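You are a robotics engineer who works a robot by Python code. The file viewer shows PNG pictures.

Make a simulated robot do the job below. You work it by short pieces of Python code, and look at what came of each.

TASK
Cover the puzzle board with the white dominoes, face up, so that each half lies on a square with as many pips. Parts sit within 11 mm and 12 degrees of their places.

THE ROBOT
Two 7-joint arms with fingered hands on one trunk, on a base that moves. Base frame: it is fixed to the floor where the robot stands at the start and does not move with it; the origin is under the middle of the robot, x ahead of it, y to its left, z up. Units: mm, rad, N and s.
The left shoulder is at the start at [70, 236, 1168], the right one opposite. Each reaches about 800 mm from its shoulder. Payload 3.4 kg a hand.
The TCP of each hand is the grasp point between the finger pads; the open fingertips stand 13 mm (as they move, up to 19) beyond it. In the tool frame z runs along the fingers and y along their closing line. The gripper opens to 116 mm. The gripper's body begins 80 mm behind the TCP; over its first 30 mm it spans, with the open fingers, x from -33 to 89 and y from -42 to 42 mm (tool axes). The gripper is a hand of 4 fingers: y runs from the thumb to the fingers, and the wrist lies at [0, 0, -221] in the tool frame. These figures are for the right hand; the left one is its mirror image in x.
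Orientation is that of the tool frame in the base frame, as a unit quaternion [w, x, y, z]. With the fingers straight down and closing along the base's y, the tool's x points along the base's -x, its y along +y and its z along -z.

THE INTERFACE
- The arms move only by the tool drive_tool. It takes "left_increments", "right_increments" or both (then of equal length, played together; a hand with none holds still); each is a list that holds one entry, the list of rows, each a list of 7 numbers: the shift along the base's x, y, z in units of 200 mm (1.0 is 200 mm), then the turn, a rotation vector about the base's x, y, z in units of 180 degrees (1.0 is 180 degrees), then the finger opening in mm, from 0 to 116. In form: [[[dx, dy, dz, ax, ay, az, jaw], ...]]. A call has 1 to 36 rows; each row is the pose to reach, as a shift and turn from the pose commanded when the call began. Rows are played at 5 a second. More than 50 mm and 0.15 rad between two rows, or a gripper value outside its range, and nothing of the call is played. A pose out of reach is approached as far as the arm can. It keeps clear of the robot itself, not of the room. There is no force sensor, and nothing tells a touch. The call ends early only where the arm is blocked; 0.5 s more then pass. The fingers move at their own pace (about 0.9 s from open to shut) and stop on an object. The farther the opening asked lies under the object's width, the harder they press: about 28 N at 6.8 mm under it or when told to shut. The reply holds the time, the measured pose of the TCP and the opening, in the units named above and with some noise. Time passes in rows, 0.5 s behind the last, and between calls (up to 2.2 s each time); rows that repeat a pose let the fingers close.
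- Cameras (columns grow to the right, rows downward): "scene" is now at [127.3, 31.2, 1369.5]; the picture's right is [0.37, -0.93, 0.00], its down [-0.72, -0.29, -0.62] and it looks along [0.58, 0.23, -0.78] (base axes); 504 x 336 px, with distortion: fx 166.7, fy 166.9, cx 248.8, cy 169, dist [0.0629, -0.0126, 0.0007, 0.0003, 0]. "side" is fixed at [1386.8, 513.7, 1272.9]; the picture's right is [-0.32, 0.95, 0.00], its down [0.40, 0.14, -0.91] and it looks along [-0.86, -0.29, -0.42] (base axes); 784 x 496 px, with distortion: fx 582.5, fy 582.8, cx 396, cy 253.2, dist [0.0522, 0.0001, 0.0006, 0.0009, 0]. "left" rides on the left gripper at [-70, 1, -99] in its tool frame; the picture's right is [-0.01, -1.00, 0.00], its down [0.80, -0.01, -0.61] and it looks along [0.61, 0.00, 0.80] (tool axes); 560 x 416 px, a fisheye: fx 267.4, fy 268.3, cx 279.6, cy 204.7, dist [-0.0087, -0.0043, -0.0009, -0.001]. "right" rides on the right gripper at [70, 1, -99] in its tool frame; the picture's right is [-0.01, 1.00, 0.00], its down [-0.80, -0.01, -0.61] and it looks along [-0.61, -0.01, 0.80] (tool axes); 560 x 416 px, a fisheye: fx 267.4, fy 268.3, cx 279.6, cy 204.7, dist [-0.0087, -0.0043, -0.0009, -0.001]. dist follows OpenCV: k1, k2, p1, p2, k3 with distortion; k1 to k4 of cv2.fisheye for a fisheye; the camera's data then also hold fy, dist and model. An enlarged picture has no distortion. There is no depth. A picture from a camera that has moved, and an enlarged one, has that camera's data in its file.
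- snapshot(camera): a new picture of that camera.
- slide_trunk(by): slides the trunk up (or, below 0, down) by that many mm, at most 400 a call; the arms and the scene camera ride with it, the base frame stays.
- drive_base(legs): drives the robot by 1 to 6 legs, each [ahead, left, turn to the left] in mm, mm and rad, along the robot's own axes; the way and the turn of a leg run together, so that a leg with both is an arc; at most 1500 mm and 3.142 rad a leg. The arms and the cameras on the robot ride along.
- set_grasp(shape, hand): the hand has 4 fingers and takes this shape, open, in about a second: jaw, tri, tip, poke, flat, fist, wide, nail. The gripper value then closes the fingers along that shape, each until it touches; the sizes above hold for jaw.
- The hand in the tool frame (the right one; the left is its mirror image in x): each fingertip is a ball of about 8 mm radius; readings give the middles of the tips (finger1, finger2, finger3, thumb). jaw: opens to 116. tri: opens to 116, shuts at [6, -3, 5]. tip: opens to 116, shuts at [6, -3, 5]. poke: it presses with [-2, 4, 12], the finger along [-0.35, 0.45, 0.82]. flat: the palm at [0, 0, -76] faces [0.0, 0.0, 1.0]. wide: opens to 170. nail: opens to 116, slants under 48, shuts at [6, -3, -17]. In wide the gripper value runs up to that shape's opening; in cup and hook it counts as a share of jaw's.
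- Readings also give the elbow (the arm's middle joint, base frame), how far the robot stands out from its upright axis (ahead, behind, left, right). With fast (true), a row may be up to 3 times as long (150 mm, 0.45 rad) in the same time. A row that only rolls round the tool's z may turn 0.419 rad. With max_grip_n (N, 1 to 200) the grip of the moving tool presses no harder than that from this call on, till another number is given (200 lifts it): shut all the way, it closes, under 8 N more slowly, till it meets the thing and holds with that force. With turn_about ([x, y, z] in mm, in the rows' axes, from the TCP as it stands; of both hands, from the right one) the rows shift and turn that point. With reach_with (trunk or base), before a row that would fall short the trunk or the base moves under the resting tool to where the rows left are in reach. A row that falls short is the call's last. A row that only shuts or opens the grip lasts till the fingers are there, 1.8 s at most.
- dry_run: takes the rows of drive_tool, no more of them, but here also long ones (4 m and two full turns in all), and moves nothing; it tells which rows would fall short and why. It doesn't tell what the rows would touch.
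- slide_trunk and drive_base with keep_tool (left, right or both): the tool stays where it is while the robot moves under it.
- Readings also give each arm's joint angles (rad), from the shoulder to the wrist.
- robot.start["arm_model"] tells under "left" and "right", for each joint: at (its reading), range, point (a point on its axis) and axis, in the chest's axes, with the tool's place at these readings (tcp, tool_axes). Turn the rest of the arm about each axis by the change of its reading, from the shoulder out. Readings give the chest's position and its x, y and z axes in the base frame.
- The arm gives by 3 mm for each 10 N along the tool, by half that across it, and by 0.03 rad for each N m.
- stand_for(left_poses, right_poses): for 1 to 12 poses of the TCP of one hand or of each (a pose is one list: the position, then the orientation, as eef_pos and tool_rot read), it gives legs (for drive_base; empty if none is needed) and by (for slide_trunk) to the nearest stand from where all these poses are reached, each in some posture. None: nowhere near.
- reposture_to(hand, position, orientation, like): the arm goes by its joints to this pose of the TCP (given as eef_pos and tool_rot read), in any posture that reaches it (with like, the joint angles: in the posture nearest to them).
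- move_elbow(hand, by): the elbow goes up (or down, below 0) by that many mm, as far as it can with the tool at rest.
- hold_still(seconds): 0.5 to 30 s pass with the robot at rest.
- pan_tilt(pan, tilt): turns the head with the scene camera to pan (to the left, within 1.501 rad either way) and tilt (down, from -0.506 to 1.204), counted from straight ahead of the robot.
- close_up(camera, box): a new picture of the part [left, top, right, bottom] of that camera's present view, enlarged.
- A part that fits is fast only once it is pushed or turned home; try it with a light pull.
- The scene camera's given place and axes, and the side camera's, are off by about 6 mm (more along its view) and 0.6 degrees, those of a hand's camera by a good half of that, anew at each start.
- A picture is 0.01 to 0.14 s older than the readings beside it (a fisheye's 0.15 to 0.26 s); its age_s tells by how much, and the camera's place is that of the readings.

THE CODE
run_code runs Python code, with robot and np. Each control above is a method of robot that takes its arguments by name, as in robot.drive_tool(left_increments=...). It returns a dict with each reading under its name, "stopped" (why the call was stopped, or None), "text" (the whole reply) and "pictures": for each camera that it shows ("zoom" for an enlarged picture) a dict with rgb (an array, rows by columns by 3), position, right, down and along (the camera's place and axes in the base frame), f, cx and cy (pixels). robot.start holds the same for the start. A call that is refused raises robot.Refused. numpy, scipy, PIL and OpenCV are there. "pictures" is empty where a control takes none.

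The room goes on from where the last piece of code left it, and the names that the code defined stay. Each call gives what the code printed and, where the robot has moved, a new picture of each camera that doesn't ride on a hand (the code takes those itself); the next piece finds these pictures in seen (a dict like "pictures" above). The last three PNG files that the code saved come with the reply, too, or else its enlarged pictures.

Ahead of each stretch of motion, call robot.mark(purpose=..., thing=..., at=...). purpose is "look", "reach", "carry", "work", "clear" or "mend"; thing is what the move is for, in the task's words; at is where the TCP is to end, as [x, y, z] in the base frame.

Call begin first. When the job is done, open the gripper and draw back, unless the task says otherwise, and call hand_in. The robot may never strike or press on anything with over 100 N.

Request:
begin()

```text
The code runs in /workdir/runs/start0.
time_s: 0.0
left_eef_pos: [382.5, 316.6, 1095.4]
left_tool_rot: [-0.001, 0.0, 1.0, -0.001]
left_width: 115.9
left_shape: jaw
left_fingertips: [[-19.4, 65.7, 4.4], [19.3, 66.4, 4.7], [19.6, -67.0, 5.4], [-18.7, -65.9, 4.8]]
left_joint angles: [1.581, 1.285, -1.082, 2.035, 1.812, -2.011, 2.375]
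left_elbow: [173.5, 491.0, 1184.3]
right_eef_pos: [410.3, -34.2, 1083.6]
right_tool_rot: [0.0, 0.0, 1.0, -0.001]
right_width: 115.6
right_shape: jaw
right_fingertips: [[18.6, 65.6, 5.2], [-19.1, 65.4, 4.9], [-19.1, -65.3, 4.3], [19.1, -66.2, 4.6]]
right_joint angles: [1.55, 0.339, -1.121, 1.747, 1.63, -2.011, -0.154]
right_elbow: [335.2, -302.6, 1174.3]
trunk travel left (down, up): [-675.0, 265.0]
robot x, y, heading: [1.8, 1.6, -0.002]
stands out: [478.0, 263.0, 563.0, 368.0]
chest position: [3.6, 1.9, 1167.8]
chest axes: [[1.0, 0.0, -0.0026], [0.0, 1.0, -0.0011], [0.0026, 0.0011, 1.0]]
head pan, tilt: [0.384, 0.894]
at 0 s; pictures: scene, side
```

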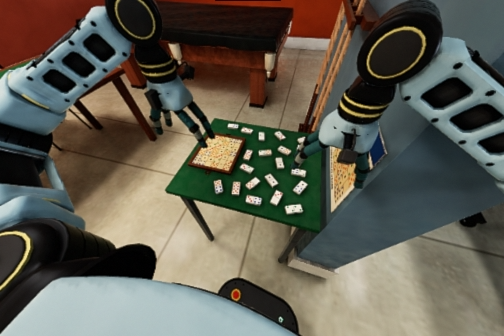

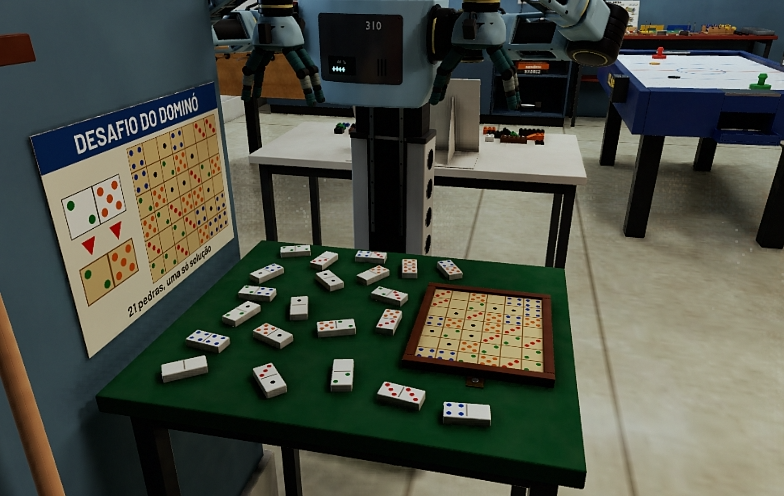

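```python
import json
print(robot.start.keys())
for k,v in robot.start.items():
    if k not in ('pictures','text'): print(k, v)
for c,p in robot.start['pictures'].items():
    print(c,{k:v for k,v in p.items() if k!='rgb'})
r=robot.close_up(camera='side',box=[390,270,570,400])
print(r['text'])
r=robot.close_up(camera='side',box=[20,70,250,370])
r=robot.close_up(camera='scene',box=[160,105,340,225])
```

```text
dict_keys(['stopped', 'text', 'time_s', 'left_eef_pos', 'left_tool_rot', 'left_width', 'left_shape', 'left_fingertips', 'left_joint angles', 'left_elbow', 'right_eef_pos', 'right_tool_rot', 'right_width', 'right_shape', 'right_fingertips', 'right_joint angles', 'right_elbow', 'trunk travel left (down, up)', 'robot x, y, heading', 'stands out', 'chest position', 'chest axes', 'head pan, tilt', 'pictures', 'arm_model'])
stopped None
time_s 0.0
left_eef_pos [382.5, 316.6, 1095.4]
left_tool_rot [-0.001, 0.0, 1.0, -0.001]
left_width 115.9
left_shape jaw
left_fingertips [[-19.4, 65.7, 4.4], [19.3, 66.4, 4.7], [19.6, -67.0, 5.4], [-18.7, -65.9, 4.8]]
left_joint angles [1.581, 1.285, -1.082, 2.035, 1.812, -2.011, 2.375]
left_elbow [173.5, 491.0, 1184.3]
right_eef_pos [410.3, -34.2, 1083.6]
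right_tool_rot [0.0, 0.0, 1.0, -0.001]
right_width 115.6
right_shape jaw
right_fingertips [[18.6, 65.6, 5.2], [-19.1, 65.4, 4.9], [-19.1, -65.3, 4.3], [19.1, -66.2, 4.6]]
right_joint angles [1.55, 0.339, -1.121, 1.747, 1.63, -2.011, -0.154]
right_elbow [335.2, -302.6, 1174.3]
trunk travel left (down, up) [-675.0, 265.0]
robot x, y, heading [1.8, 1.6, -0.002]
stands out [478.0, 263.0, 563.0, 368.0]
chest position [3.6, 1.9, 1167.8]
chest axes [[1.0, 0.0, -0.0026], [0.0, 1.0, -0.0011], [0.0026, 0.0011, 1.0]]
head pan, tilt [0.384, 0.894]
arm_model {'left': {'at': [1.58074, 1.28474, -1.0821, 2.03418, 1.81078, -2.01027, 2.37487], 'range': [[-1.15192, 2.96706], [-0.40143, 2.56563], [-2.56563, 2.56563], [0.03491, 2.51327], [-2.86234, 2.86234], [-2.00713, 2.00713], [-3.00197, 3.00197]], 'point': [[67.0, 167.9, 0.4], [67.0, 234.8, 0.5], [90.2, 313.5, 0.9], [168.3, 490.0, 15.5], [247.1, 448.1, 63.3], [376.4, 313.5, 151.5], [376.6, 313.6, 96.5]], 'axis': [[0.0, -1.0, -0.0011], [-0.0126, -0.0011, 0.9999], [-0.2822, -0.9594, -0.0046], [0.4615, -0.1315, -0.8773], [-0.6262, 0.6522, -0.4272], [-0.7201, -0.6939, -0.0038], [-0.004, -0.0012, 1.0]], 'slides': [False, False, False, False, False, False, False], 'tcp': [377.3, 313.8, -70.0], 'tool_axes': [[-1.0, -0.0001, -0.004], [-0.0001, 1.0, 0.0012], [0.004, 0.0012, -1.0]]}, 'right': {'at': [1.54968, 0.33772, -1.1198, 1.74707, 1.63014, -2.01097, -0.15324], 'range': [[-1.15192, 2.96706], [-0.40143, 2.56563], [-2.56563, 2.56563], [0.03491, 2.51327], [-2.86234, 2.86234], [-2.00713, 2.00713], [-3.00197, 3.00197]], 'point': [[67.0, -170.5, 0.1], [67.0, -237.4, 0.0], [144.4, -264.6, -1.5], [333.8, -303.7, 7.5], [375.2, -222.0, 50.7], [403.3, -37.5, 138.9], [403.5, -37.5, 83.9]], 'axis': [[0.0, -1.0, -0.0011], [-0.0185, 0.0011, -0.9998], [0.9433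, -0.3313, -0.0179], [-0.1277, -0.4122, 0.9021], [0.1362, 0.8937, 0.4276], [0.9883, -0.1527, 0.0043], [0.0045, 0.0009, -1.0]], 'slides': [False, False, False, False, False, False, False], 'tcp': [404.3, -37.3, -82.5], 'tool_axes': [[-1.0, 0.0, -0.0045], [0.0, 1.0, 0.0009], [0.0045, 0.0009, -1.0]]}}
scene {'position': array([ 127.3,   31.2, 1369.5]), 'right': array([ 3.738e-01, -9.275e-01,  1.000e-04]), 'down': array([-0.724 , -0.2918, -0.625 ]), 'along': array([ 0.5797,  0.2336, -0.7806]), 'f': 166.7, 'cx': 248.8, 'cy': 169.0, 'fy': 166.9, 'dist': array([ 0.0629, -0.0126,  0.0007,  0.0003,  0.    ]), 'model': 'radial', 'age_s': 0.055}
right {'position': array([ 339.7,  -34.2, 1183.3]), 'right': array([ 0.0096,  1.    , -0.0012]), 'down': array([ 0.795 , -0.0069,  0.6066]), 'along': array([ 0.6066, -0.0068, -0.795 ]), 'f': 267.4, 'cx': 279.6, 'cy': 204.7, 'fy': 268.3, 'dist': array([-0.0087, -0.0043, -0.0009, -0.001 ]), 'model': 'fisheye', 'age_s': 0.188}
left {'position': array([ 452.4,  317.4, 1194. ]), 'right': array([ 0.0097, -1.    ,  0.0016]), 'down': array([-0.7943, -0.0068,  0.6074]), 'along': array([-0.6074, -0.0071, -0.7943]), 'f': 267.4, 'cx': 279.6, 'cy': 204.7, 'fy': 268.3, 'dist': array([-0.0087, -0.0043, -0.0009, -0.001 ]), 'model': 'fisheye', 'age_s': 0.217}
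side {'position': array([1386.8,  513.7, 1272.9]), 'right': array([-0.3245,  0.9459,  0.    ]), 'down': array([ 0.3985,  0.1367, -0.9069]), 'along': array([-0.8579, -0.2943, -0.4212]), 'f': 582.5, 'cx': 396.0, 'cy': 253.2, 'fy': 582.8, 'dist': array([0.0522, 0.0001, 0.0006, 0.0009, 0.    ]), 'model': 'radial', 'age_s': 0.029}
3.87 times; it has an f, cx and cy of its own
at 0 s; pictures: 002_zoom.png, 003_zoom.png, 004_zoom.png
```

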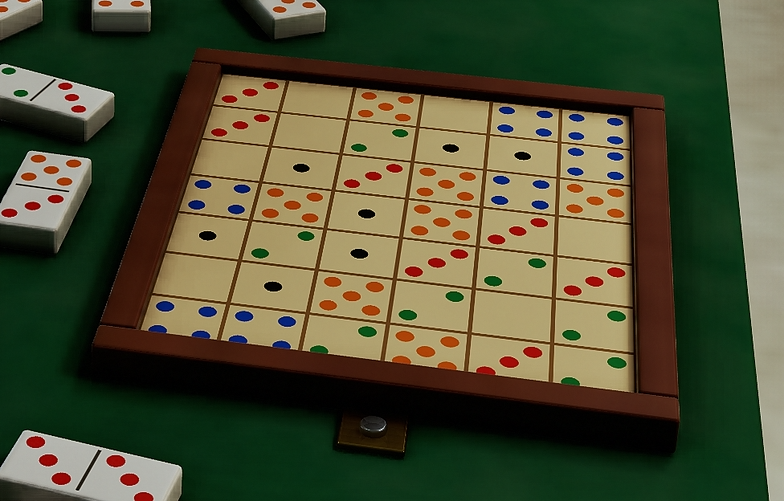

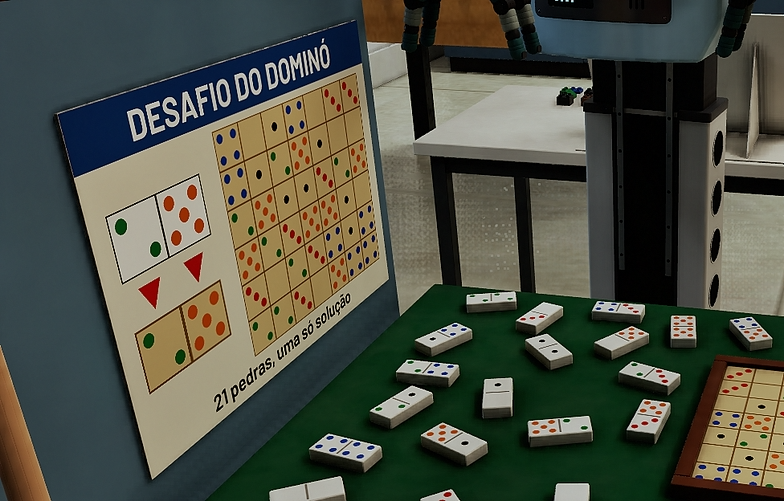

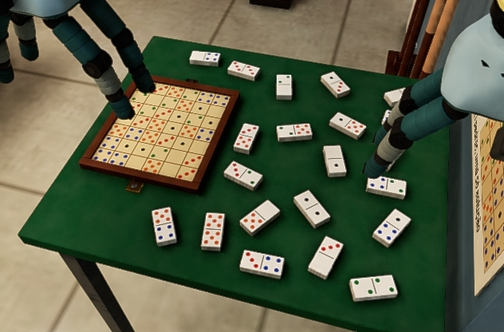

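```python
import cv2, numpy as np
from PIL import Image
from scipy.spatial.transform import Rotation as Rot
def save(img,name):
    Image.fromarray(np.asarray(img).astype(np.uint8)).save(name)
def ray(p,uv):
    uv=np.atleast_2d(np.array(uv,float))
    f=p['f']; fy=p.get('fy',f)
    K=np.array([[f,0,p['cx']],[0,fy,p['cy']],[0,0,1]])
    m=p.get('model')
    if m=='fisheye':
        n=cv2.fisheye.undistortPoints(uv.reshape(-1,1,2),K,np.array(p['dist'],float)).reshape(-1,2)
    elif m=='radial':
        n=cv2.undistortPointsIter(uv.reshape(-1,1,2),K,np.array(p['dist'],float),None,None,(3,100,1e-9)).reshape(-1,2)
    else:
        n=(uv-[p['cx'],p['cy']])/[f,fy]
    d=n[:,:1]*p['right']+n[:,1:]*p['down']+p['along']
    return d/np.linalg.norm(d,axis=1,keepdims=True)
def onz(p,uv,z):
    d=ray(p,uv); t=(z-p['position'][2])/d[:,2]
    return p['position']+d*t[:,None]
def proj(p,X):
    X=np.atleast_2d(np.array(X,float))-p['position']
    c=np.stack([X@p['right'],X@p['down'],X@p['along']],1)
    f=p['f']; fy=p.get('fy',f); m=p.get('model')
    if m=='fisheye':
        r=np.hypot(c[:,0],c[:,1]); th=np.arctan2(r,c[:,2]); k=p['dist']
        td=th*(1+k[0]*th**2+k[1]*th**4+k[2]*th**6+k[3]*th**8)
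        s=td/np.maximum(r,1e-9); x=c[:,0]*s; y=c[:,1]*s
    else:
        x=c[:,0]/c[:,2]; y=c[:,1]/c[:,2]
        if m=='radial':
            k1,k2,p1,p2,k3=p['dist']; r2=x*x+y*y; a=1+k1*r2+k2*r2**2+k3*r2**3
            x,y=x*a+2*p1*x*y+p2*(r2+2*x*x), y*a+p1*(r2+2*y*y)+2*p2*x*y
    return np.stack([x*f+p['cx'],y*fy+p['cy']],1)
def tri(ps,uvs):
    A=np.zeros((3,3));b=np.zeros(3)
    for p,uv in zip(ps,uvs):
        d=ray(p,uv)[0];M=np.eye(3)-np.outer(d,d);A+=M;b+=M@p['position']
    X=np.linalg.solve(A,b)
    return X,[np.linalg.norm(np.cross(X-p['position'],ray(p,uv)[0])) for p,uv in zip(ps,uvs)]
P={}
P['L0']=robot.snapshot(camera='left')['pictures']['left']
P['R0']=robot.snapshot(camera='right')['pictures']['right']
P['side_b']=robot.close_up(camera='side',box=[390,270,570,400])['pictures']['zoom']
P['scene_z']=robot.close_up(camera='scene',box=[160,105,340,225])['pictures']['zoom']
P['side_d']=robot.close_up(camera='side',box=[150,230,500,440])['pictures']['zoom']
print({k:v for k,v in P['side_d'].items() if k!='rgb'})
save(P['L0']['rgb'],'a.png');save(P['R0']['rgb'],'b.png');save(P['side_d']['rgb'],'c.png')
```

```text
{'position': array([1386.8,  513.7, 1272.9]), 'right': array([-0.3245,  0.9459,  0.    ]), 'down': array([ 0.3985,  0.1367, -0.9069]), 'along': array([-0.8579, -0.2943, -0.4212]), 'f': 1313.0, 'cx': 550.0, 'cy': 67.5, 'age_s': 0.029}
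at 0 s; pictures: a.png, b.png, c.png
```

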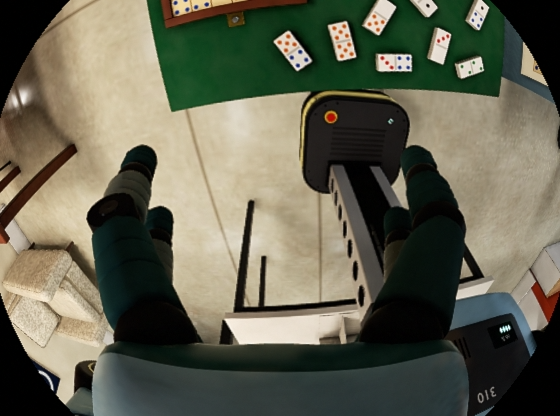

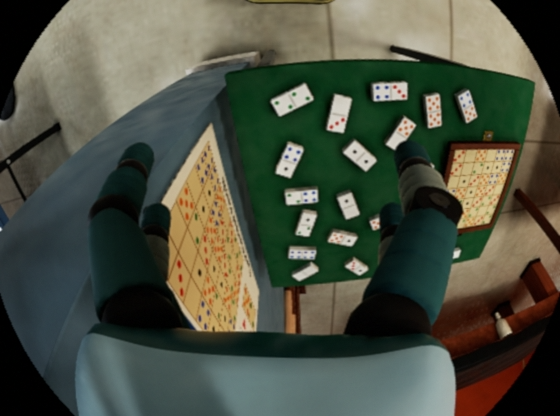

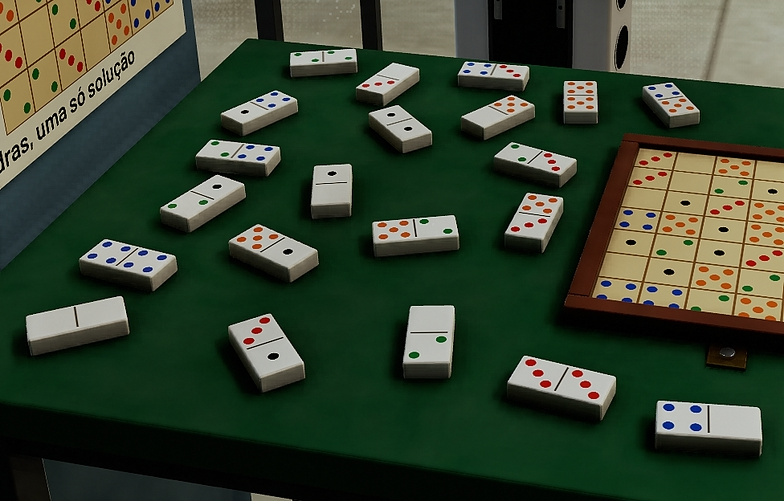

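```python
G=[[3,0,5,0,4,4],[3,0,2,1,1,4],[0,1,3,5,4,5],[4,5,1,5,3,0],[1,2,1,3,2,3],[0,1,5,2,0,2],[4,4,2,5,3,2]]
def solve():
    out=[]
    def rec(cov,used,pl):
        f=next(((r,c) for r in range(7) for c in range(6) if (r,c) not in cov),None)
        if f is None: out.append(list(pl));return
        r,c=f
        for q in((r+1,c),(r,c+1)):
            if q[0]<7 and q[1]<6 and q not in cov:
                k=tuple(sorted((G[r][c],G[q[0]][q[1]])))
                if k not in used: rec(cov|{f,q},used|{k},pl+[(k,f,q)])
    rec(frozenset(),frozenset(),[])
    return out
S=solve();print(len(S))
for s in S:
    M=[[None]*6 for _ in range(7)]
    for i,(k,a,b) in enumerate(s):
        for q in (a,b): M[q[0]][q[1]]=chr(65+i)+str(G[q[0]][q[1]])
    for r in M: print(' '.join(r))
    print(s)
P['R0z']=robot.close_up(camera='right',box=[255,60,415,200])['pictures']['zoom']
P['R0z2']=robot.close_up(camera='right',box=[400,70,540,240])['pictures']['zoom']
P['L0z']=robot.close_up(camera='left',box=[250,0,500,110])['pictures']['zoom']
for k in('R0z','R0z2','L0z'): print({a:v for a,v in P[k].items() if a!='rgb'},P[k]['rgb'].shape)
```

```text
1
A3 B0 C5 C0 D4 D4
A3 B0 E2 F1 F1 G4
H0 H1 E3 I5 J4 G5
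K4 L5 L1 I5 J3 M0
K1 N2 O1 O3 P2 M3
Q0 N1 R5 R2 P0 S2
Q4 T4 T2 U5 U3 S2
[((3, 3), (0, 0), (1, 0)), ((0, 0), (0, 1), (1, 1)), ((0, 5), (0, 2), (0, 3)), ((4, 4), (0, 4), (0, 5)), ((2, 3), (1, 2), (2, 2)), ((1, 1), (1, 3), (1, 4)), ((4, 5), (1, 5), (2, 5)), ((0, 1), (2, 0), (2, 1)), ((5, 5), (2, 3), (3, 3)), ((3, 4), (2, 4), (3, 4)), ((1, 4), (3, 0), (4, 0)), ((1, 5), (3, 1), (3, 2)), ((0, 3), (3, 5), (4, 5)), ((1, 2), (4, 1), (5, 1)), ((1, 3), (4, 2), (4, 3)), ((0, 2), (4, 4), (5, 4)), ((0, 4), (5, 0), (6, 0)), ((2, 5), (5, 2), (5, 3)), ((2, 2), (5, 5), (6, 5)), ((2, 4), (6, 1), (6, 2)), ((3, 5), (6, 3), (6, 4))]
{'position': array([ 339.7,  -34.2, 1183.3]), 'right': array([ 0.0096,  1.    , -0.0012]), 'down': array([ 0.795 , -0.0069,  0.6066]), 'along': array([ 0.6066, -0.0068, -0.795 ]), 'f': 763.8, 'cx': 78.3, 'cy': 543.0, 'age_s': 0.188} (560, 560, 3)
{'position': array([ 339.7,  -34.2, 1183.3]), 'right': array([ 0.0096,  1.    , -0.0012]), 'down': array([ 0.795 , -0.0069,  0.6066]), 'along': array([ 0.6066, -0.0068, -0.795 ]), 'f': 238.1, 'cx': 49.2, 'cy': 510.4, 'age_s': 0.188} (560, 560, 3)
{'position': array([ 452.4,  317.4, 1194. ]), 'right': array([ 0.0097, -1.    ,  0.0016]), 'down': array([-0.7943, -0.0068,  0.6074]), 'along': array([-0.6074, -0.0071, -0.7943]), 'f': 245.0, 'cx': 34.4, 'cy': 525.3, 'age_s': 0.217} (560, 560, 3)
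at 0 s; pictures: 010_zoom.png, 011_zoom.png, 012_zoom.png
```

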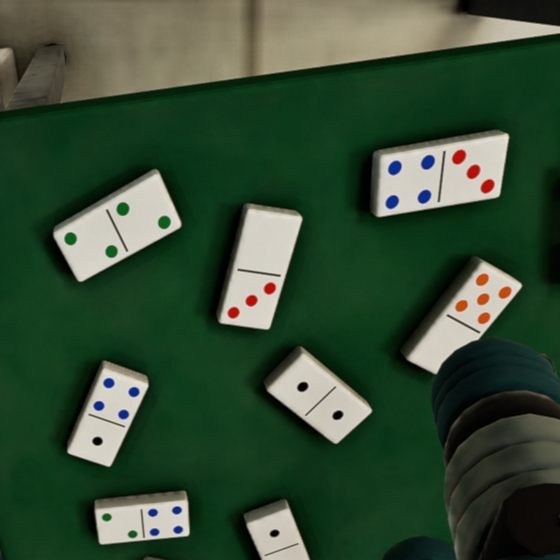

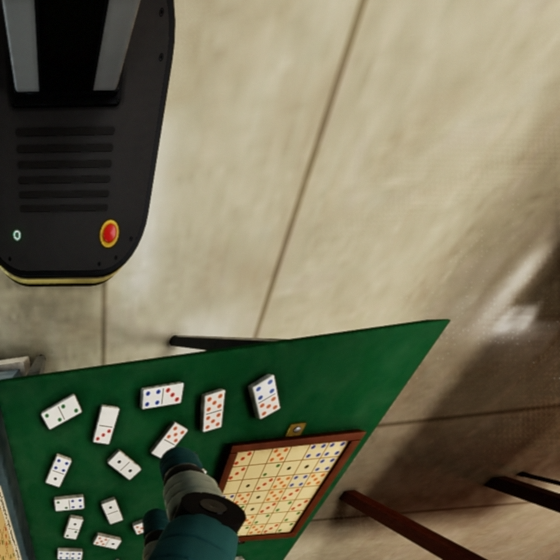

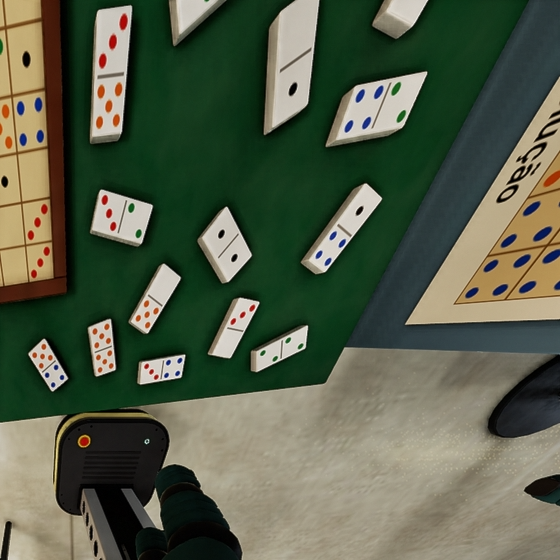

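```python
for a,b,c in [((302,386),(391,114),(235,257)),((337,415),(408,128),(218,232)),((97,441),(245,112),(359,211))]:
    print(tri([P['R0z'],P['side_d'],P['L0z']],[a,b,c]))
    print('  RL',tri([P['R0z'],P['L0z']],[a,c]),' RS',tri([P['R0z'],P['side_d']],[a,b]))
def ortho(p,z,x0,x1,y0,y1,s=2.0):
    # picture: up=+x, left=+y
    xs=np.arange(x1,x0,-1/s); ys=np.arange(y1,y0,-1/s)
    X,Y=np.meshgrid(xs,ys,indexing='ij')
    uv=proj(p,np.stack([X.ravel(),Y.ravel(),np.full(X.size,z)],1)).astype(np.float32)
    return cv2.remap(np.ascontiguousarray(p['rgb']),uv[:,0].reshape(X.shape),uv[:,1].reshape(X.shape),cv2.INTER_CUBIC)
```

```text
(array([529.55162285,  87.32327037, 789.65789942]), [np.float64(1.5769330399673978), np.float64(3.818242451094269), np.float64(3.326644608772716)])
  RL (array([529.05716298,  89.31523205, 789.0870168 ]), [np.float64(1.6525040470524412), np.float64(1.652504047052609)])  RS (array([530.75765203,  86.30800092, 791.23296974]), [np.float64(2.237685689054974), np.float64(2.2376856890549295)])
(array([548.31728761, 112.02872576, 788.70126018]), [np.float64(0.9242174341216999), np.float64(5.245917842326026), np.float64(5.567948421085267)])
  RL (array([549.28187829, 114.45127664, 784.04481565]), [np.float64(2.3783933511096156), np.float64(2.3783933511096738)])  RS (array([548.84397337, 109.43959287, 791.34519089]), [np.float64(2.0758470355893834), np.float64(2.0758470355893976)])
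(array([564.27309081, -27.24305496, 788.69787478]), [np.float64(1.6364088957830372), np.float64(3.6566439457560675), np.float64(3.192268244555398)])
  RL (array([563.56963793, -25.34226609, 788.35934763]), [np.float64(1.6743950405723829), np.float64(1.6743950405724304)])  RS (array([565.54808103, -27.74971688, 790.320939  ]), [np.float64(2.19567042488714), np.float64(2.1956704248870964)])
at 0 s; pictures: none, as the robot has not moved
```

```python
boxes=[[150,320,300,415],[200,235,340,325],[330,240,470,330],[290,300,430,390],[360,350,500,440],[240,340,380,430],[170,270,310,360]]
SZ=[robot.close_up(camera='side',box=b)['pictures']['zoom'] for b in boxes]
P['side_all']=robot.close_up(camera='side',box=[90,220,600,495])['pictures']['zoom']
o=ortho(P['side_all'],790,380,900,-130,520,1.6)
for x in range(400,900,50):
    cv2.putText(o,str(x),(2,int((900-x)*1.6)),0,0.4,(255,255,0),1)
for y in range(-100,520,50):
    cv2.putText(o,str(y),(int((520-y)*1.6),12),0,0.4,(255,255,0),1)
save(o,'a.png')
o=ortho(P['scene_z'],790,380,900,-130,520,1.6)
save(o,'b.png')
```

```text
at 0 s; pictures: a.png, b.png
```

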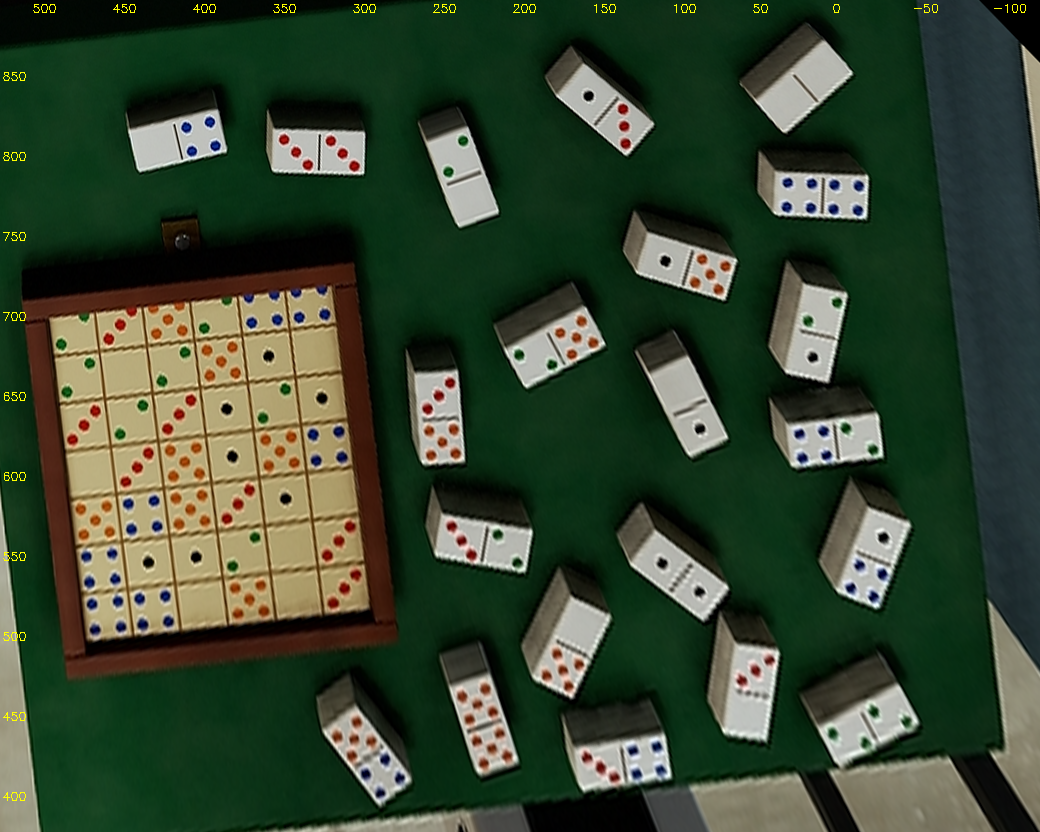

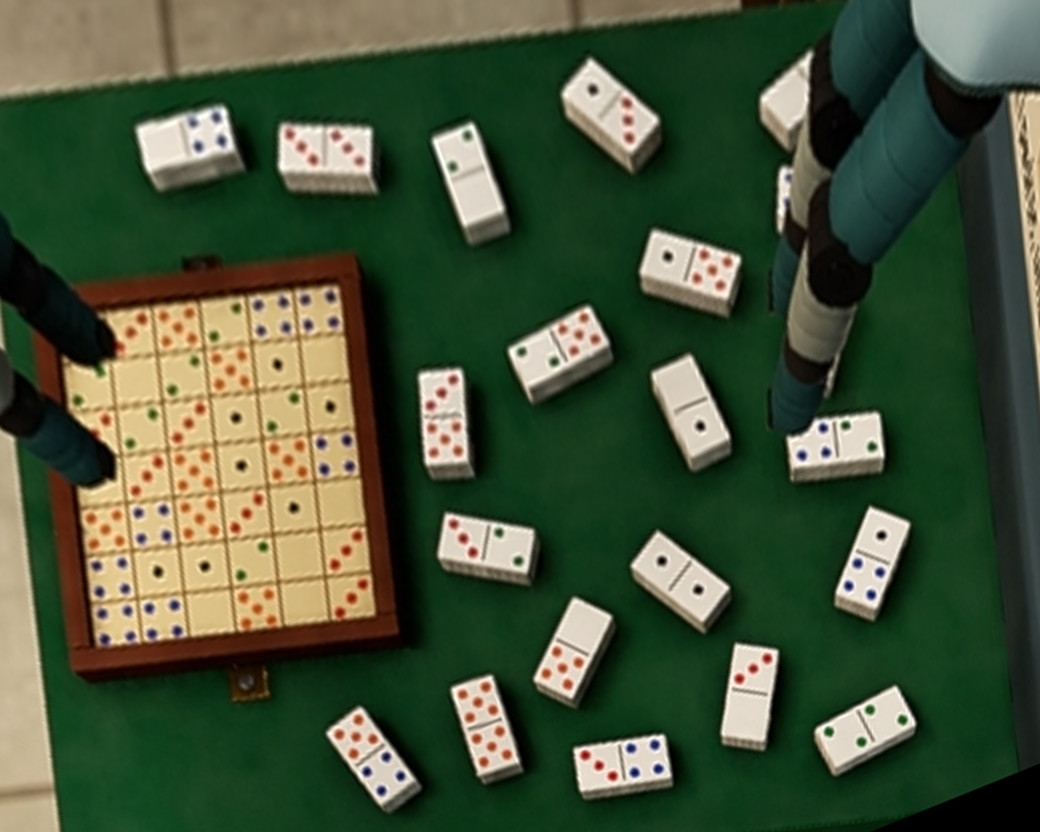

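```python
import time
def zoom(cam,box): return robot.close_up(camera=cam,box=[float(b) for b in box])['pictures']['zoom']
za=zoom('side',[370,355,500,437]); zb=zoom('side',[465,325,595,407]); zc=zoom('side',[390,265,520,347])
save(za['rgb'],'a.png');save(zb['rgb'],'b.png');save(zc['rgb'],'c.png')
for z in (za,zb,zc): print(z['f'],z['cx'],z['cy'],z['rgb'].shape)
```

```text
3525.5 157.2 -609.0 (501, 784, 3)
3545.4 -417.8 -431.6 (501, 784, 3)
3521.2 36.4 -67.8 (501, 784, 3)
at 0 s; pictures: a.png, b.png, c.png
```

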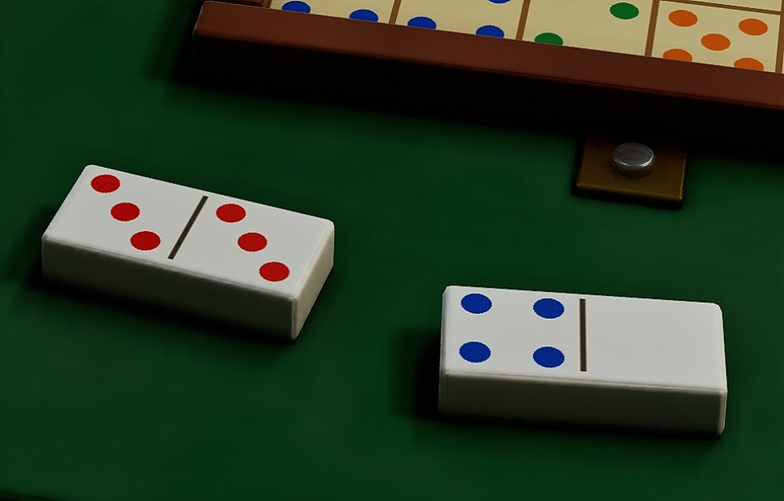

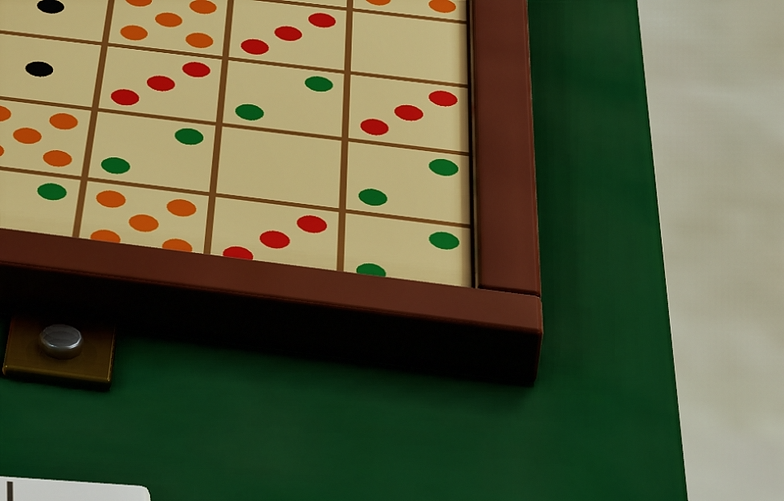

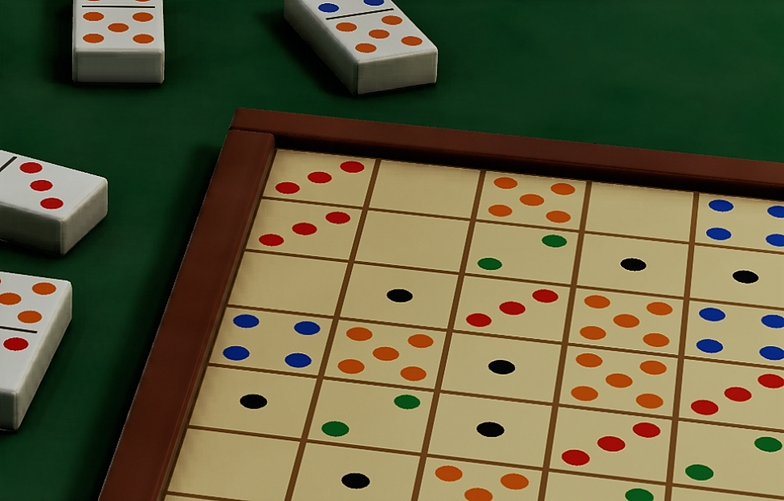

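```python
from scipy import ndimage as ndi
from scipy.optimize import least_squares
def px2w(c,r): return np.array([900-r/1.6,520-c/1.6])
init={(4,0):((203,136),(156,146)),(3,3):((296,152),(342,153)),(2,0):((455,156),(471,201)),(1,3):((588,96),(624,126)),
(0,0):((787,101),(823,73)),(4,4):((799,195),(846,197)),(1,5):((665,261),(711,274)),(2,1):((822,311),(812,357)),(2,5):((535,359),(577,339)),
(0,1):((680,388),(699,429)),(3,5):((439,396),(442,442)),(4,2):((813,445),(859,439)),(3,2):((462,540),(508,549)),(1,1):((662,563),(699,592)),
(1,4):((883,538),(866,583)),(0,5):((583,628),(563,669)),(3,0):((755,670),(748,717)),(2,2):((849,737),(890,716)),(3,4):((601,767),(647,761)),
(5,5):((478,704),(492,748)),(5,4):((355,738),(382,777))}
D0={}
for k,(a,b) in init.items():
    a=px2w(*a);b=px2w(*b);c=(a+b)/2
    D0[k]=np.array([c[0],c[1],np.arctan2(*(b-a)[::-1])])
def patch(p,O,ex,ey,hx,hy,s):
    us=np.arange(-hx,hx+1e-6,1/s);vs=np.arange(hy,-hy-1e-6,-1/s)
    U,V=np.meshgrid(us,vs)
    X=np.asarray(O)+U.reshape(-1,1)*ex+V.reshape(-1,1)*ey
    uv=proj(p,X).astype(np.float32)
    H,W=p['rgb'].shape[:2]
    ok=((uv[:,0]>1)&(uv[:,0]<W-2)&(uv[:,1]>1)&(uv[:,1]<H-2)).reshape(U.shape)
    im=cv2.remap(np.ascontiguousarray(p['rgb']),uv[:,0].reshape(U.shape),uv[:,1].reshape(U.shape),cv2.INTER_LINEAR)
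    return im,ok,U,V
def zoom_at(cam,base,X,mag=6):
    uv=proj(base,X)[0];H,W=base['rgb'].shape[:2]
    w=W/mag/2;h=H/mag/2
    u=np.clip(uv[0],w,W-w);v=np.clip(uv[1],h,H-h)
    return zoom(cam,[u-w,v-h,u+w,v+h])
side0=robot.start['pictures']['side'];scene0=robot.start['pictures']['scene']
DZ={k:zoom_at('side',side0,[d[0],d[1],790]) for k,d in D0.items()}
tiles=[]
for k,d in D0.items():
    ex=np.array([np.cos(d[2]),np.sin(d[2]),0]);ey=np.array([-ex[1],ex[0],0])
    im,ok,U,V=patch(DZ[k],[d[0],d[1],790],ex,ey,36,22,4)
    im=im.copy();cv2.putText(im,str(k),(2,12),0,0.45,(255,255,0),1);tiles.append(im)
tiles+= [np.zeros_like(tiles[0])]*3
save(np.vstack([np.hstack(tiles[i*4:i*4+4]) for i in range(6)]),'a.png')
```

```text
at 0 s; pictures: a.png
```

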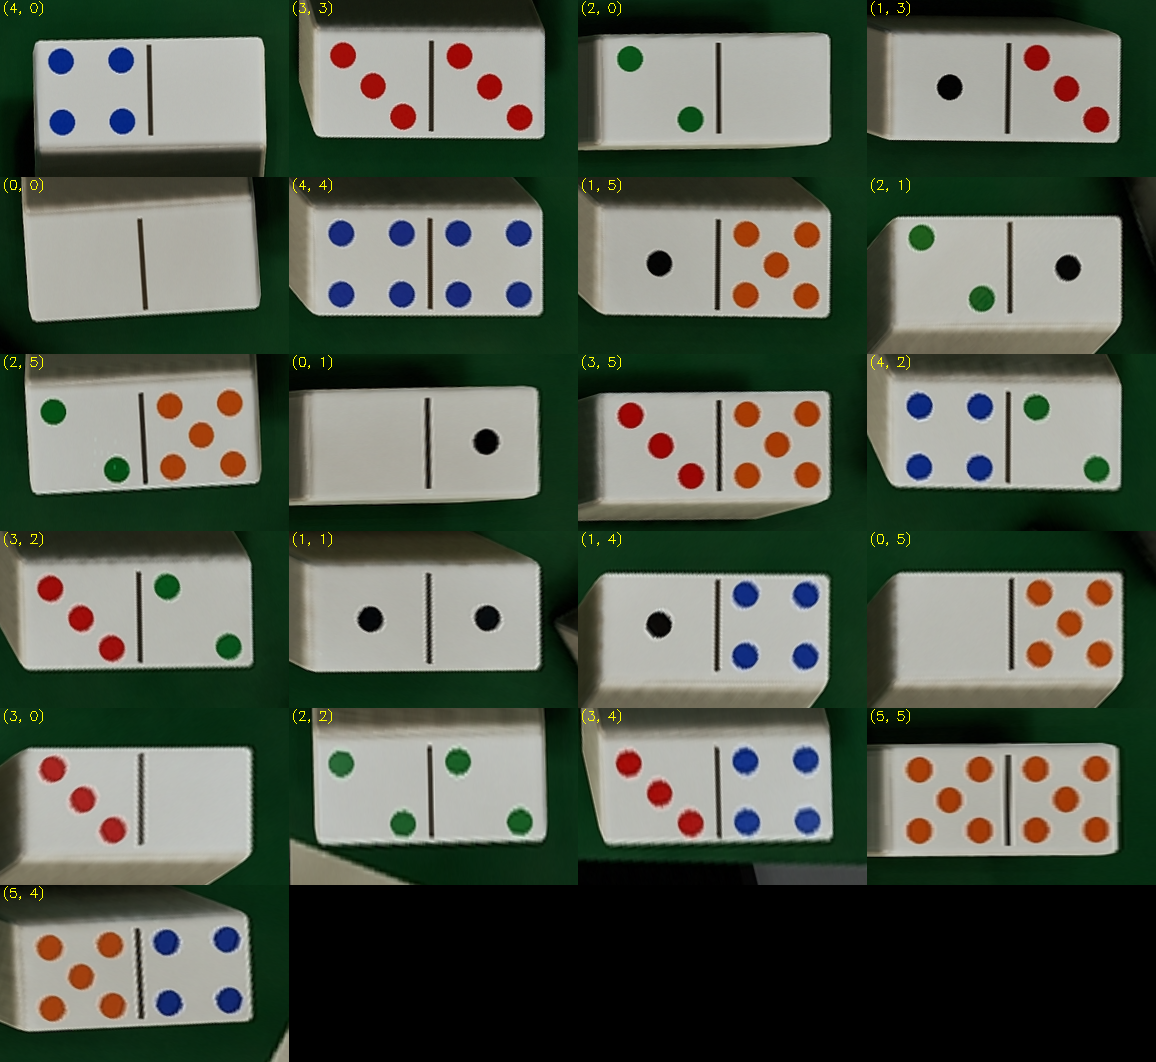

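```python
def pipoff(n,d):
    return {0:[],1:[(0,0)],2:[(-d,d),(d,-d)],3:[(-d,d),(0,0),(d,-d)],4:[(-d,d),(d,d),(-d,-d),(d,-d)],5:[(-d,d),(d,d),(0,0),(-d,-d),(d,-d)]}[n]
HH,DD=14.6,7.6
def dpips(k,h=None,d=None):
    h=HH if h is None else h; d=DD if d is None else d
    return np.array([(-h+a,b) for a,b in pipoff(k[0],d)]+[(h+a,b) for a,b in pipoff(k[1],d)]+[(0,-8),(0,8)],float)
def R2(t): return np.array([[np.cos(t),-np.sin(t)],[np.sin(t),np.cos(t)]])
def whiteness(im): return im.astype(np.float32).min(2)
def dtemplate(k,s):
    us=np.arange(-27,27+1e-6,1/s);vs=np.arange(12,-12-1e-6,-1/s);U,V=np.meshgrid(us,vs)
    T=np.ones(U.shape,np.float32)
    for a,b in dpips(k)[:-2]: T[np.hypot(U-a,V-b)<3.2]=0
    T[(abs(U)<0.7)&(abs(V)<11.2)]=0.15
    return cv2.GaussianBlur(T,(0,0),0.4*s)
def blob(p,O,ex,ey,rad=5.2,s=6,area=(20,48)):
    im,ok,U,V=patch(p,O,ex,ey,rad+1,rad+1,s)
    if not ok.all(): return None
    w=whiteness(im);c=np.zeros(2)
    for it in range(3):
        r=np.hypot(U-c[0],V-c[1])
        ring=w[(r>4.2)&(r<rad)];bg=np.median(ring);fg=np.median(w[r<1.8])
        if bg-fg<0.3*bg or bg<25: return None
        a=np.clip(((bg-w)/(bg-fg)-0.25)/0.5,0,1)*(r<rad-0.3)
        A=a.sum()/s/s
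        c=np.array([(a*U).sum(),(a*V).sum()])/a.sum()
        if np.abs(c).max()>2.5: return None
    if not area[0]<A<area[1]: return None
    if (ring<bg-0.5*(bg-fg)).mean()>0.04: return None
    return np.asarray(O)+c[0]*ex+c[1]*ey
def linefeat(p,O,ex,ey,s=8):
    im,ok,U,V=patch(p,O,ex,ey,3,12.6,s)
    if not ok.all(): return None
    w=whiteness(im);bg=np.median(np.hstack([w[:,:4],w[:,-4:]]),axis=1,keepdims=True)
    b0=np.median(bg)
    if b0<25: return None
    rows=abs(V[:,0])<10
    if bg[rows].min()<0.7*b0: return None
    a=np.clip((bg-w)/bg-0.08,0,1)
    m=a.sum(1)
    if m[rows].min()<0.3*np.median(m[rows]) or np.median(m[rows])<1.0: return None
    u=(a*U).sum(1)[rows]/m[rows];pf=np.polyfit(V[rows,0],u,1)
    if np.std(u-np.polyval(pf,V[rows,0]))>0.3: return None
    q=np.clip(m/np.median(m[rows]),0,1)*(bg[:,0]>0.6*b0)
    q=np.clip((q-0.25)/0.5,0,1)
    v0=(q*V[:,0]).sum()/q.sum();L=q.sum()/s
    if not 21<L<24: v0=None
    return pf,v0
def meas_dom(p,k,O,ex,ey,search=8,angs=np.radians(np.arange(-8,8.1,2)),minscore=0.55):
    s=3;T=dtemplate(k,s);best=(-1,)
    for a in angs:
        e1=np.cos(a)*ex+np.sin(a)*ey;e2=-np.sin(a)*ex+np.cos(a)*ey
        im,ok,U,V=patch(p,O,e1,e2,27+search,12+search,s)
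        if ok.mean()<0.6: return None
        r=cv2.matchTemplate(whiteness(im),T,cv2.TM_CCOEFF_NORMED)
        i,j=np.unravel_index(r.argmax(),r.shape)
        if r[i,j]>best[0]: best=(r[i,j],np.asarray(O)+(j/s-search)*e1+(search-i/s)*e2,e1,e2)
    sc,O,ex,ey=best
    if sc<minscore: return None
    out=[];M=dpips(k)
    for i,(a,b) in enumerate(M[:-2]):
        X=blob(p,O+a*ex+b*ey,ex,ey)
        if X is not None: out.append((i,proj(p,X)[0]))
    lf=linefeat(p,O,ex,ey)
    if lf is not None and lf[1] is not None:
        pf,v0=lf
        for i,v in ((len(M)-2,v0-8),(len(M)-1,v0+8)): out.append((i,proj(p,O+np.polyval(pf,v)*ex+v*ey)[0]))
    return sc,out
def axes(t): return np.array([np.cos(t),np.sin(t),0]),np.array([-np.sin(t),np.cos(t),0])
def bpips(pitch=30,d=7.8):
    return np.array([((r-3)*pitch+a,(c-2.5)*pitch+b) for r in range(7) for c in range(6) for a,b in pipoff(G[r][c],d)])
def meas_board(p,O,th,pitch=30,d=7.8,search=10,cells=None):
    ex,ey=axes(th);s=2
    M=bpips(pitch,d)
    if search:
        im,ok,U,V=patch(p,O,ex,ey,105+search,90+search,s)
        w=whiteness(im);w=cv2.GaussianBlur(w,(0,0),6*s)-cv2.GaussianBlur(w,(0,0),1.5*s);w*=ok
        best=(-1e9,)
        for a in np.radians(np.arange(-2,2.1,0.5)):
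            Q=M@R2(a).T
            for du in np.arange(-search,search+.1,0.5):
                jj=np.clip(np.round((Q[:,0]+du+105+search)*s).astype(int),0,w.shape[1]-1)
                for dv in np.arange(-search,search+.1,0.5):
                    ii=np.clip(np.round((90+search-Q[:,1]-dv)*s).astype(int),0,w.shape[0]-1)
                    v=w[ii,jj].sum()
                    if v>best[0]: best=(v,a,du,dv)
        _,a,du,dv=best;O=np.asarray(O)+du*ex+dv*ey;ex,ey=axes(th+a)
    out=[]
    for i,(a,b) in enumerate(M):
        X=blob(p,np.asarray(O)+a*ex+b*ey,ex,ey)
        if X is not None: out.append((i,proj(p,X)[0]))
    return out
L0=P['L0'];R0=P['R0']
base={'side':side0,'scene':scene0,'left':L0,'right':R0}
OBS=[] # cam,pic,obj,idx,uv
for cam in base:
    n=0
    for k,d in D0.items():
        X=np.array([d[0],d[1],790.]);uv=proj(base[cam],X)[0];H,W=base[cam]['rgb'].shape[:2]
        if not(5<uv[0]<W-5 and 5<uv[1]<H-5): continue
        p=DZ[k] if cam=='side' else zoom_at(cam,base[cam],X)
        m=meas_dom(p,k,X,*axes(d[2]),search=12)
        if m:
            for i,q in m[1]: OBS.append((cam,p,k,i,q));n+=1
        print(cam,k,None if not m else (round(float(m[0]),2),len(m[1]),len(dpips(k))),end='; ')
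    print()
B0=np.array([612,390,np.radians(6.6)])
for cam,box in (('side',[400,275,565,392]),('scene',[180,125,255,180]),('right',[440,135,530,235])):
    p=zoom(cam,box);m=meas_board(p,[B0[0],B0[1],783],B0[2],search=14);print(cam,len(m))
    for i,q in m: OBS.append((cam,p,'B',i,q))
```

```text
side (4, 0) (0.96, 6, 6); side (3, 3) (0.96, 8, 8); side (2, 0) (0.97, 4, 4); side (1, 3) (0.96, 6, 6); side (0, 0) (0.91, 2, 2); side (4, 4) (0.96, 10, 10); side (1, 5) (0.97, 8, 8); side (2, 1) (0.97, 5, 5); side (2, 5) (0.97, 9, 9); side (0, 1) (0.95, 3, 3); side (3, 5) (0.98, 10, 10); side (4, 2) (0.96, 8, 8); side (3, 2) (0.97, 7, 7); side (1, 1) (0.95, 4, 4); side (1, 4) (0.97, 7, 7); side (0, 5) (0.98, 7, 7); side (3, 0) (0.97, 5, 5); side (2, 2) (0.96, 5, 6); side (3, 4) (0.97, 8, 9); side (5, 5) (0.98, 12, 12); side (5, 4) (0.97, 11, 11); 
scene (4, 0) (0.96, 6, 6); scene (3, 3) (0.97, 8, 8); scene (2, 0) (0.96, 4, 4); scene (1, 3) (0.97, 6, 6); scene (0, 0) None; scene (4, 4) None; scene (1, 5) (0.97, 8, 8); scene (2, 1) None; scene (2, 5) (0.97, 9, 9); scene (0, 1) (0.95, 3, 3); scene (3, 5) (0.97, 10, 10); scene (4, 2) (0.81, 7, 8); scene (3, 2) (0.97, 7, 7); scene (1, 1) (0.97, 4, 4); scene (1, 4) (0.96, 7, 7); scene (0, 5) (0.98, 7, 7); scene (3, 0) (0.97, 5, 5); scene (2, 2) (0.97, 6, 6); scene (3, 4) (0.95, 9, 9); scene (5, 5) (0.98, 12, 12); scene (5, 4) (0.97, 11, 11); 
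left (1, 4) (0.98, 7, 7); left (0, 5) (0.97, 7, 7); left (3, 0) (0.98, 5, 5); left (2, 2) (0.97, 6, 6); left (3, 4) (0.98, 9, 9); left (5, 5) (0.97, 12, 12); left (5, 4) (0.96, 11, 11); 
right (4, 0) None; right (3, 3) None; right (2, 0) None; right (1, 3) (0.97, 6, 6); right (0, 0) (0.96, 2, 2); right (4, 4) (0.98, 10, 10); right (1, 5) (0.97, 8, 8); right (2, 1) (0.98, 5, 5); right (2, 5) None; right (0, 1) (0.96, 3, 3); right (3, 5) None; right (4, 2) (0.97, 8, 8); right (3, 2) None; right (1, 1) (0.97, 4, 4); right (1, 4) (0.97, 7, 7); right (0, 5) (0.72, 7, 7); right (3, 0) (0.98, 5, 5); right (2, 2) (0.97, 6, 6); right (3, 4) (0.97, 9, 9); right (5, 5) (0.99, 12, 12); right (5, 4) (0.96, 11, 11); 
side 93
scene 88
right 69
at 0 s; pictures: 094_zoom.png, 095_zoom.png, 096_zoom.png
```

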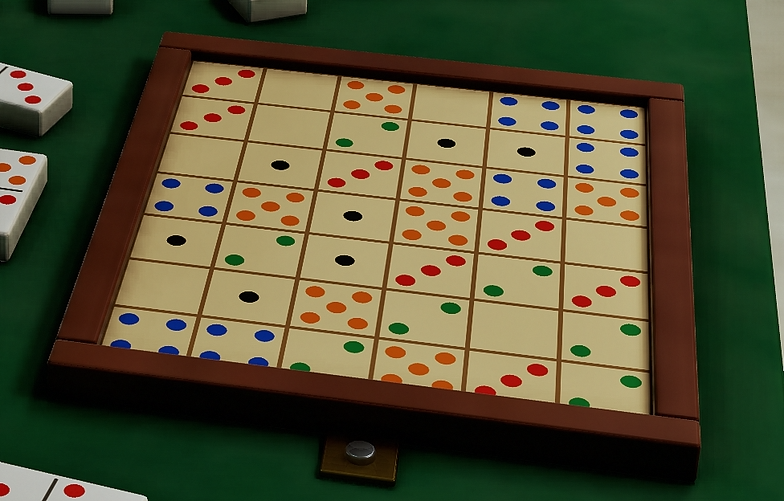

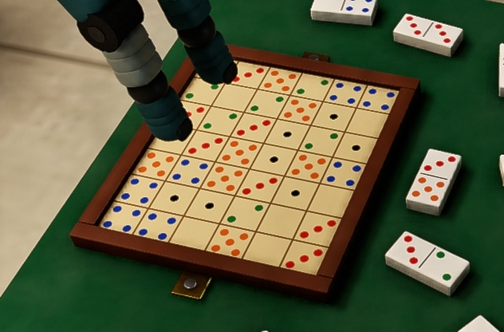

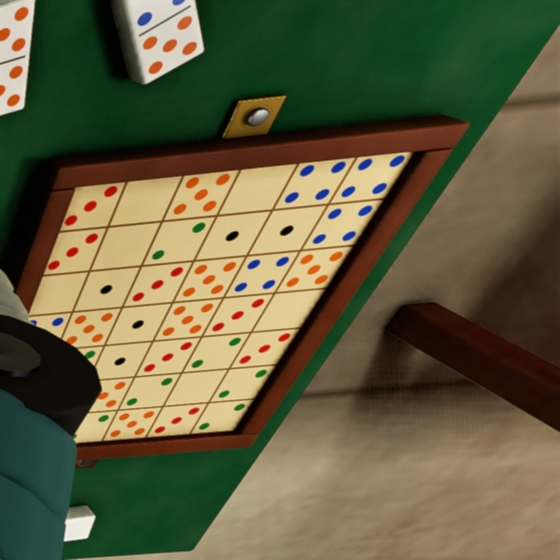

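```python
def corr(p,c):
    A=np.stack([p['right'],p['down'],p['along']],1)
    u,_,vt=np.linalg.svd(A);A=u@vt
    q=dict(p);q['position']=p['position']+A@c[:3]
    A=A@Rot.from_rotvec(c[3:6]).as_matrix()
    q['right'],q['down'],q['along']=A.T
    if len(c)>6:
        q['f']=p['f']*(1+c[6]);q['fy']=p.get('fy',p['f'])*(1+c[6])
    return q
keys=list(D0);cams=['side','scene','left','right']
groups={}
for cam,p,k,i,q in OBS: groups.setdefault((cam,id(p),k),[p,[],[]]);g=groups[(cam,id(p),k)];g[1].append(i);g[2].append(q)
def unpack(x):
    C={c:x[i*7:i*7+7] for i,c in enumerate(cams)};o=28
    D={k:x[o+3*i:o+3*i+3] for i,k in enumerate(keys)};o+=63
    return C,D,x[o:o+3],x[o+3:]
def res(x,verbose=False):
    C,D,B,(zt,zb,h,d,pitch,db)=unpack(x);out=[];st={}
    for (cam,_,k),(p,ii,qq) in groups.items():
        if k=='B': M=bpips(pitch,db)[ii]@R2(B[2]).T+B[:2];z=zb
        else: M=dpips(k,h,d)[ii]@R2(D[k][2]).T+D[k][:2];z=zt
        X=np.c_[M,np.full(len(M),z)];pc=corr(p,C[cam])
        e=(proj(pc,X)-np.array(qq))/p['f']*((X-pc['position'])@pc['along'])[:,None]
        out.append(e.ravel()/0.15);st.setdefault(cam,[]).append(e.ravel())
    for c in cams:
        k=1 if c in('side','scene') else 0.55
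        out.append(C[c]/np.array([3.5*k,3.5*k,6*k,0.006*k,0.006*k,0.006*k,0.003]))
    if verbose: print({c:np.concatenate(v).std().round(3) for c,v in st.items()})
    return np.concatenate(out)
x0=np.r_[np.zeros(28),np.concatenate([D0[k] for k in keys]),B0,790,783,14.6,7.6,30,7.8]
sol=least_squares(res,x0,x_scale='jac');sol=least_squares(res,sol.x,x_scale='jac',loss='soft_l1',f_scale=2)
res(sol.x,True);C,D,B,gp=unpack(sol.x)
np.set_printoptions(precision=3,suppress=True,linewidth=150)
for c in C: print(c,C[c][:3],np.degrees(C[c][3:6]),C[c][6])
print('B',B[:2],np.degrees(B[2]),gp)
cov=np.linalg.inv(sol.jac.T@sol.jac);print(np.sqrt(np.diag(cov))[-9:])
for k in D: print(k,D[k][:2],np.degrees(D[k][2]).round(1))
```

```text
{'side': np.float64(0.054), 'scene': np.float64(0.059), 'left': np.float64(0.064), 'right': np.float64(0.06)}
side [ 3.048 -1.615  3.52 ] [-0.056  0.148 -0.103] -0.0011333887867498412
scene [ 3.462 -2.693 -5.462] [-0.427 -0.866 -0.012] -0.0005635317332197424
left [ 1.27  -1.544 -0.217] [-0.099 -0.151  0.367] -0.0014612986741081066
right [ 1.407 -1.087 -1.07 ] [ 0.285 -0.181 -0.358] -0.002195626590887469
B [603.281 393.873] 6.657198848236146 [789.078 786.051  14.571   7.584  30.167   8.167]
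[1.643 1.42  0.002 1.735 1.737 0.028 0.016 0.055 0.017]
(4, 0) [806.764 413.2  ] 103.1
(3, 3) [800.061 325.015] -91.6
(2, 0) [784.42  234.878] -160.0
(1, 3) [826.508 145.841] -130.6
(0, 0) [840.996  21.599] -48.6
(4, 4) [773.493  11.184] -92.4
(1, 5) [728.827  95.297] -106.5
(2, 1) [687.354  14.444] 167.9
(2, 5) [677.809 177.379] -61.5
(0, 1) [641.296  94.265] -154.0
(3, 5) [633.819 249.635] -175.8
(4, 2) [620.399   3.083] -83.1
(3, 2) [555.34  222.346] -100.1
(1, 1) [535.288 100.052] -127.6
(1, 4) [547.125 -20.86 ] 159.0
(0, 5) [490.281 167.418] 154.3
(3, 0) [462.955  55.579] 171.8
(2, 2) [442.131 -17.399] -61.8
(3, 4) [418.469 135.798] -81.2
(5, 5) [441.724 222.53 ] -162.1
(5, 4) [421.908 295.049] -142.6
at 0 s; pictures: none, as the robot has not moved
```

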